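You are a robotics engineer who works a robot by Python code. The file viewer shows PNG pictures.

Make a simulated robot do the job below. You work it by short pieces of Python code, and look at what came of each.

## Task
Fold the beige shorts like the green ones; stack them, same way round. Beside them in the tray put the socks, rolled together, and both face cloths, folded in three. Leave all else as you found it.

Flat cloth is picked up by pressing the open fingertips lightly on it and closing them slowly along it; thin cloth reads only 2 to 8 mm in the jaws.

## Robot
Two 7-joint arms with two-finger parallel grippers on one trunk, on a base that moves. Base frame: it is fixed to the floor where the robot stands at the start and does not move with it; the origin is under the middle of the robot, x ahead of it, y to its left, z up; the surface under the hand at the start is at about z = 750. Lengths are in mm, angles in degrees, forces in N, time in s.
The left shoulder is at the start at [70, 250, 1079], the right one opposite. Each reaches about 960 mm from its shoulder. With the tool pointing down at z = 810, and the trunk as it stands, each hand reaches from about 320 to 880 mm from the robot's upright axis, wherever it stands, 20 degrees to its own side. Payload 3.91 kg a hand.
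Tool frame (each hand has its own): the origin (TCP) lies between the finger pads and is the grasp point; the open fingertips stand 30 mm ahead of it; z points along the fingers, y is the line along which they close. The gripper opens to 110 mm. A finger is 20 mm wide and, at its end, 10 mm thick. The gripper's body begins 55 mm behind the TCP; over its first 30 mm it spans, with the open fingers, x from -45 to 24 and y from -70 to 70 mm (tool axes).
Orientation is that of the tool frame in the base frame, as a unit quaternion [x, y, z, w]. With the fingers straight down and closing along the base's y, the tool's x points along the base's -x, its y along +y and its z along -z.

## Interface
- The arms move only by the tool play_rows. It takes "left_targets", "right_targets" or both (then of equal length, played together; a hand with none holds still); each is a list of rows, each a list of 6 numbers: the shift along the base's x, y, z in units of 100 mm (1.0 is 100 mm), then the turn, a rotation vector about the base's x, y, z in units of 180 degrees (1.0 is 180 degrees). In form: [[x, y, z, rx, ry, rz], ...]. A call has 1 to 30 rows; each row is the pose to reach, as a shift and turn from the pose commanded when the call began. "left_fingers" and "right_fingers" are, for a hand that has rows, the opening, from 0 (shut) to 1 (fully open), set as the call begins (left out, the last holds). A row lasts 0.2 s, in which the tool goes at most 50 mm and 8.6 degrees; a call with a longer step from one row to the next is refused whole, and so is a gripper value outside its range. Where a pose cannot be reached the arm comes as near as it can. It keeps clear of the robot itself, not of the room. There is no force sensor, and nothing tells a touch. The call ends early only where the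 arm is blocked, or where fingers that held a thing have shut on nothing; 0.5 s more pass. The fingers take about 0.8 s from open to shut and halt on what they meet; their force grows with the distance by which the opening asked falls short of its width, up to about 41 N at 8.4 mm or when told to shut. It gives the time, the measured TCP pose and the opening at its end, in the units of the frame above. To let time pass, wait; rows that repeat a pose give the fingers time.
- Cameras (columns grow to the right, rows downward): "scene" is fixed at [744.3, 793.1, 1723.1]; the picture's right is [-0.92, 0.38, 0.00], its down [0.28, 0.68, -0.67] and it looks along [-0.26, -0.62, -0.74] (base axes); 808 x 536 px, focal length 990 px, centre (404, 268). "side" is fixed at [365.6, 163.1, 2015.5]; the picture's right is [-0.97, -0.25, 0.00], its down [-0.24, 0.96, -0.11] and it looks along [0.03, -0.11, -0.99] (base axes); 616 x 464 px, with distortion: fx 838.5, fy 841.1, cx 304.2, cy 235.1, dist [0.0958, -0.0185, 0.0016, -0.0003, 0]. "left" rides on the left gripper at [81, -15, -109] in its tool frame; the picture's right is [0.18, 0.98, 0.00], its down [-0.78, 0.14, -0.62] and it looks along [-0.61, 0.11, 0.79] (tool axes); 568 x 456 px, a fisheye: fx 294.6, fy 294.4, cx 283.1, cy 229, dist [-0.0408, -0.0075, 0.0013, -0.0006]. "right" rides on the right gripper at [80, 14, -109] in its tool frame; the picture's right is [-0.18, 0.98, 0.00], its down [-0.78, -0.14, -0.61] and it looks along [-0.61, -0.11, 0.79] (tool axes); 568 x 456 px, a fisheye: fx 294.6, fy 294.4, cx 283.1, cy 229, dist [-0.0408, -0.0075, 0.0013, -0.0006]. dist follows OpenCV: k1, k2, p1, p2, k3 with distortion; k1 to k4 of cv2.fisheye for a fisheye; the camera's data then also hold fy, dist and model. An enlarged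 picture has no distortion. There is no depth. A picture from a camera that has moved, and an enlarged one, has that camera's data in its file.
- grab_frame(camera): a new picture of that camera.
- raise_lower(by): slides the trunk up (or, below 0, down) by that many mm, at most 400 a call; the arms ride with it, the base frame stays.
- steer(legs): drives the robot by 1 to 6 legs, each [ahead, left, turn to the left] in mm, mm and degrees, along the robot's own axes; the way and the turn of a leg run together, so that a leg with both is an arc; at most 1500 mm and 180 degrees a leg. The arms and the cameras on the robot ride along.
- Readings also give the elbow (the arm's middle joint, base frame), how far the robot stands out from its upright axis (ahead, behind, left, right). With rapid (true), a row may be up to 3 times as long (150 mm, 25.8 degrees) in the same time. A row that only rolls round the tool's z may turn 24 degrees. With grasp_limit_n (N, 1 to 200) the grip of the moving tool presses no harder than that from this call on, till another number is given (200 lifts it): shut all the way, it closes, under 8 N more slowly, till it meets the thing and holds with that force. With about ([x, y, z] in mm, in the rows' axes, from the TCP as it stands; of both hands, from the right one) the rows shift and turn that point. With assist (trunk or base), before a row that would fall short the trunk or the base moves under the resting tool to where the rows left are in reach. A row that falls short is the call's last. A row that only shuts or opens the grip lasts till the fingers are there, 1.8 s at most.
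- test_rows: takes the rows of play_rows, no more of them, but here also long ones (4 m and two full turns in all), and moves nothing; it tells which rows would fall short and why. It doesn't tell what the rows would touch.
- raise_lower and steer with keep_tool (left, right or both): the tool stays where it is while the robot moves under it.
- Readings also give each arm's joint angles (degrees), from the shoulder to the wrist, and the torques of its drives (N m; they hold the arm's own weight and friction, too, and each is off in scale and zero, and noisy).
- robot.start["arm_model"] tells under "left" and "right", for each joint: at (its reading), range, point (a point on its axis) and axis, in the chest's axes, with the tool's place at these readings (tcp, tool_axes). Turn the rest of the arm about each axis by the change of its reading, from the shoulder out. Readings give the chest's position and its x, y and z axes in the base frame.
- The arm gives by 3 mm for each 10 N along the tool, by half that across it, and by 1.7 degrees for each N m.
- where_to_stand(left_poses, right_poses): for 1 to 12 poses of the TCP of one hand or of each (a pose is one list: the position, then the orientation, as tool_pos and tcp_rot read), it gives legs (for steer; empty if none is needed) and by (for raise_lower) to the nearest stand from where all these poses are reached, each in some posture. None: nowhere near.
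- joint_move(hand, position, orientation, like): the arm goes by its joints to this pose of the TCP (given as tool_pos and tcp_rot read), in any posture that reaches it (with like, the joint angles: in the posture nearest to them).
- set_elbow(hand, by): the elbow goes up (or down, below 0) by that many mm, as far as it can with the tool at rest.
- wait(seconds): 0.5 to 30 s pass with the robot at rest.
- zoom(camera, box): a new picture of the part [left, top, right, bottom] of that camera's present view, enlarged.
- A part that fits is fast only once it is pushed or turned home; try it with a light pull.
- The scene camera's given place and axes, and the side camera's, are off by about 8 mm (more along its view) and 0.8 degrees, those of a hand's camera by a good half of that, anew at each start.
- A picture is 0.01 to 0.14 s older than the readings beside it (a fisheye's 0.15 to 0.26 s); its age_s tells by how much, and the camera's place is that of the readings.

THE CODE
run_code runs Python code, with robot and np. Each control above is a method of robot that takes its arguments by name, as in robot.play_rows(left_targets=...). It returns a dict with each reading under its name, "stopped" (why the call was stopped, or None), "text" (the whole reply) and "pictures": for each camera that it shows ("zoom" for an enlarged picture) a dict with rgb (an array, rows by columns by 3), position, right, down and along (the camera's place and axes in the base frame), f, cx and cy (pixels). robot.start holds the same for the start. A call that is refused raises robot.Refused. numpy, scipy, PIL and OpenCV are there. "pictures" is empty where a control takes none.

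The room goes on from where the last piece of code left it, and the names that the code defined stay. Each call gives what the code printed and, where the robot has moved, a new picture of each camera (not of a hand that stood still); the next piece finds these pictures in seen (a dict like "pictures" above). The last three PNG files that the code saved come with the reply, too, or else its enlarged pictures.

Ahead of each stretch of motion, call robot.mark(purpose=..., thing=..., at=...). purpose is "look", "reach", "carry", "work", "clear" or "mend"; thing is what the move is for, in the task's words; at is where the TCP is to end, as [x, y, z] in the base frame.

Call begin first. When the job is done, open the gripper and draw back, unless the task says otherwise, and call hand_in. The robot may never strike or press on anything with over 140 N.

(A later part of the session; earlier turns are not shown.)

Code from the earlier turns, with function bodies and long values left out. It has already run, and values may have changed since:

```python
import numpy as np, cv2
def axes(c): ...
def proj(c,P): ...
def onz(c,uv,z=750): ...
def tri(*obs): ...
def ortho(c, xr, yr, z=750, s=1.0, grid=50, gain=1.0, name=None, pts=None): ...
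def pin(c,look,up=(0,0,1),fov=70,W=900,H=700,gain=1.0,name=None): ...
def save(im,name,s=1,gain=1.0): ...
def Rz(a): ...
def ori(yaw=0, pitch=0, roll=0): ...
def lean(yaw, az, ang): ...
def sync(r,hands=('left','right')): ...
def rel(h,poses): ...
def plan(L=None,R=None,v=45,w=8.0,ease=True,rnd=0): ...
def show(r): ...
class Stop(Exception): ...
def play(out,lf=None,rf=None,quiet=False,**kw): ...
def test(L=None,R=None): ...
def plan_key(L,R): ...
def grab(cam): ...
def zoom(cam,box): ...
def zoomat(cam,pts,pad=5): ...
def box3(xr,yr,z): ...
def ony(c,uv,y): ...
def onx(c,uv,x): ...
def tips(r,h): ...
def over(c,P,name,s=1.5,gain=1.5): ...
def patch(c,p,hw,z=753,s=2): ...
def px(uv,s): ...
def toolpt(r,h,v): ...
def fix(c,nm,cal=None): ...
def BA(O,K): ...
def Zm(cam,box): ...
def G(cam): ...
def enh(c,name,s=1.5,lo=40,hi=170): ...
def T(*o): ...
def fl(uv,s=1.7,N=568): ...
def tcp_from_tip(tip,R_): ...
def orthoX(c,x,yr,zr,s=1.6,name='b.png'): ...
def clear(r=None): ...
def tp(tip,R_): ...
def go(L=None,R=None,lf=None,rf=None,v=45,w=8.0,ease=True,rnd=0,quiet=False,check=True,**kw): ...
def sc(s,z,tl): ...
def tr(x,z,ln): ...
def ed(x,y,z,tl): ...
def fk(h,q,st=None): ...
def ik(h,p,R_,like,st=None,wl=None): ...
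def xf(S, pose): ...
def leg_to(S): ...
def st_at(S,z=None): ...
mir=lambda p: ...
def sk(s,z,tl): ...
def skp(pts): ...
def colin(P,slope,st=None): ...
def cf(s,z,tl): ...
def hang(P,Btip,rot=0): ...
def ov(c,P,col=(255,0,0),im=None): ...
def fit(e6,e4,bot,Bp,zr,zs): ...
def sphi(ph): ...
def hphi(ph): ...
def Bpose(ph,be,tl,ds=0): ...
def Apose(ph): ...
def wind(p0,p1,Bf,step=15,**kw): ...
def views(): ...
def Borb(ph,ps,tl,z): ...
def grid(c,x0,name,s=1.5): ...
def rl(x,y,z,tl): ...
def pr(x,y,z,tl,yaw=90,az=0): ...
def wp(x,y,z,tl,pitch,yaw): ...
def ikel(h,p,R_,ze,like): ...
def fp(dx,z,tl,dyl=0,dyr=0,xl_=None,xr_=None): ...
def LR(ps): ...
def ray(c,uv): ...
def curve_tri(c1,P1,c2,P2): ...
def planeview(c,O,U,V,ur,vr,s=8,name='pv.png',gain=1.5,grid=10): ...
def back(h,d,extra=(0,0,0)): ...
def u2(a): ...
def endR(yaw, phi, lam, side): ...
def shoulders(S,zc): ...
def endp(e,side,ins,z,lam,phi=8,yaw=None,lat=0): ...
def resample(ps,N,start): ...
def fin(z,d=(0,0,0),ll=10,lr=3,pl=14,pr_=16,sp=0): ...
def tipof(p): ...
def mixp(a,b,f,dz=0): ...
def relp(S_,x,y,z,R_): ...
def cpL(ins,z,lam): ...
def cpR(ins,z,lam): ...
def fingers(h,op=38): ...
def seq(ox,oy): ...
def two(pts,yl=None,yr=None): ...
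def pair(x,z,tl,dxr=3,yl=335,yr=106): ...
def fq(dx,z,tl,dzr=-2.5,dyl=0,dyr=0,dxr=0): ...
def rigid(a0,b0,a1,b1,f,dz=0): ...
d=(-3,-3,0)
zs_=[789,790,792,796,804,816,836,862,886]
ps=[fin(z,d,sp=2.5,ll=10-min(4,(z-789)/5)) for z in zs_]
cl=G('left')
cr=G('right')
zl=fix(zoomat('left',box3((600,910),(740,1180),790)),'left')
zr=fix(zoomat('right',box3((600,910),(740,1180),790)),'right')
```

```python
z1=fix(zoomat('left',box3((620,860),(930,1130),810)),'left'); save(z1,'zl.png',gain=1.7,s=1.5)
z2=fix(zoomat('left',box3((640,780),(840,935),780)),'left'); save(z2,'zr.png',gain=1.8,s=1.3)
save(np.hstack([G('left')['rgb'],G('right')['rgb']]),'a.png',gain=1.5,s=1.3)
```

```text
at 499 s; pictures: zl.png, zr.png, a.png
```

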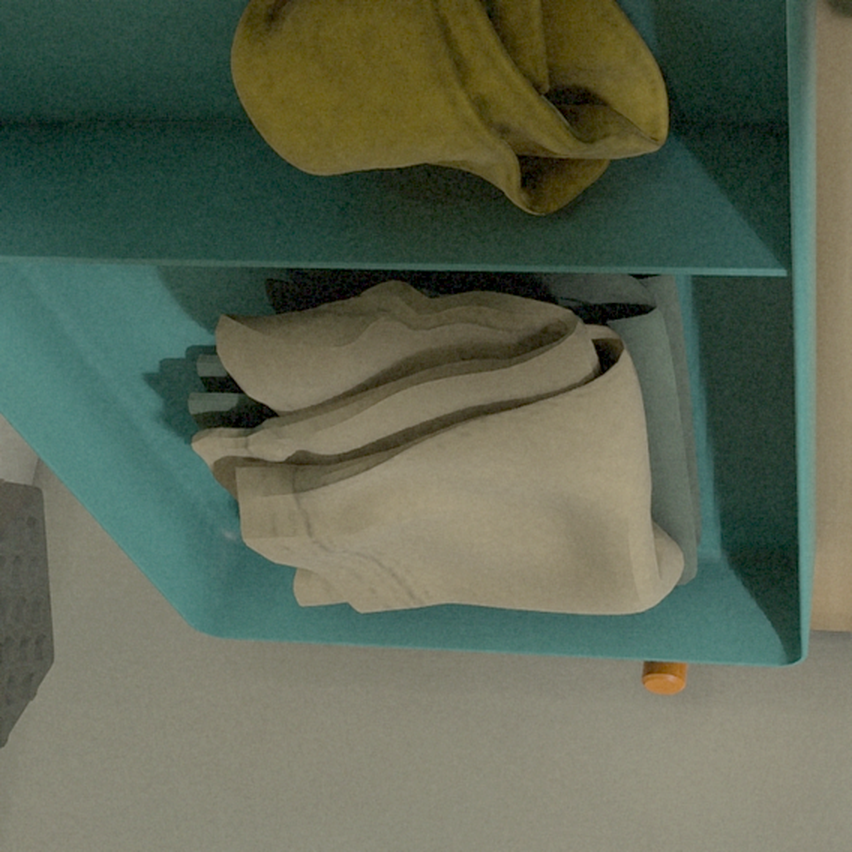

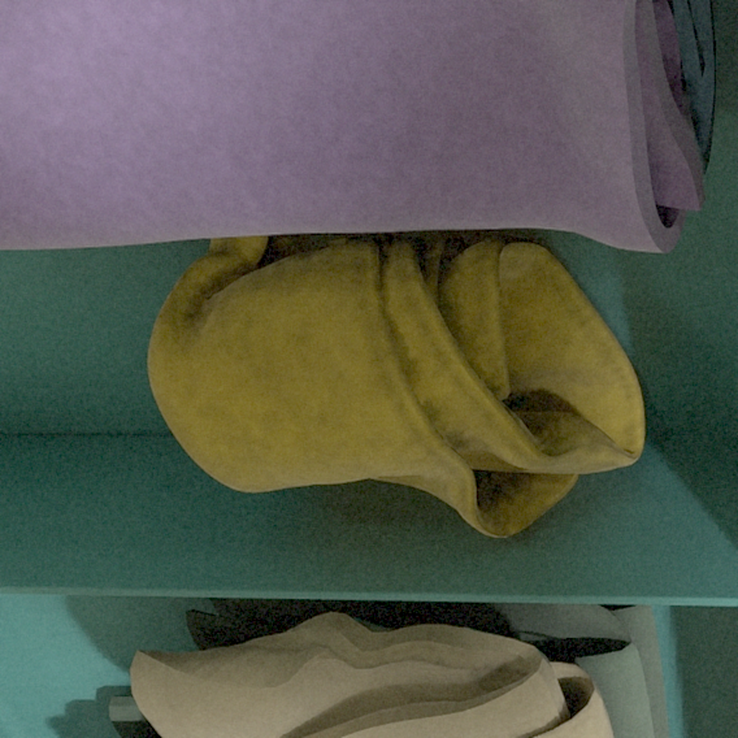

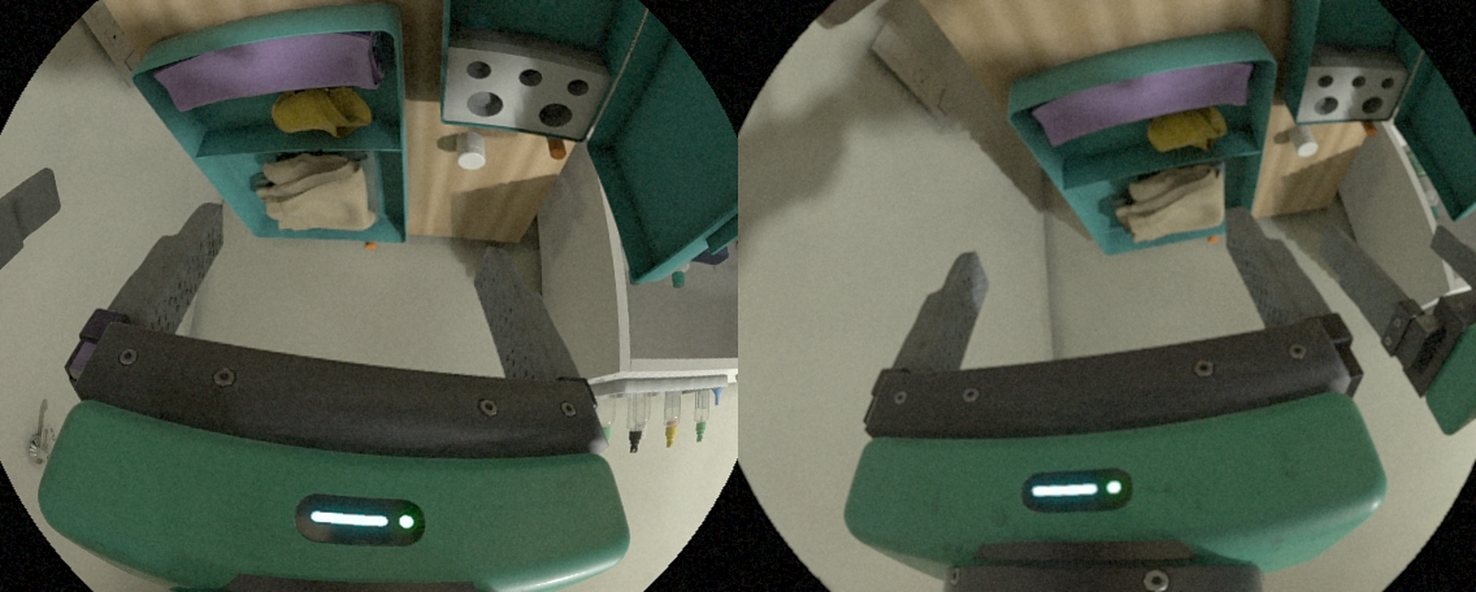

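Request:
hand_in()

```text
Handed in.
```

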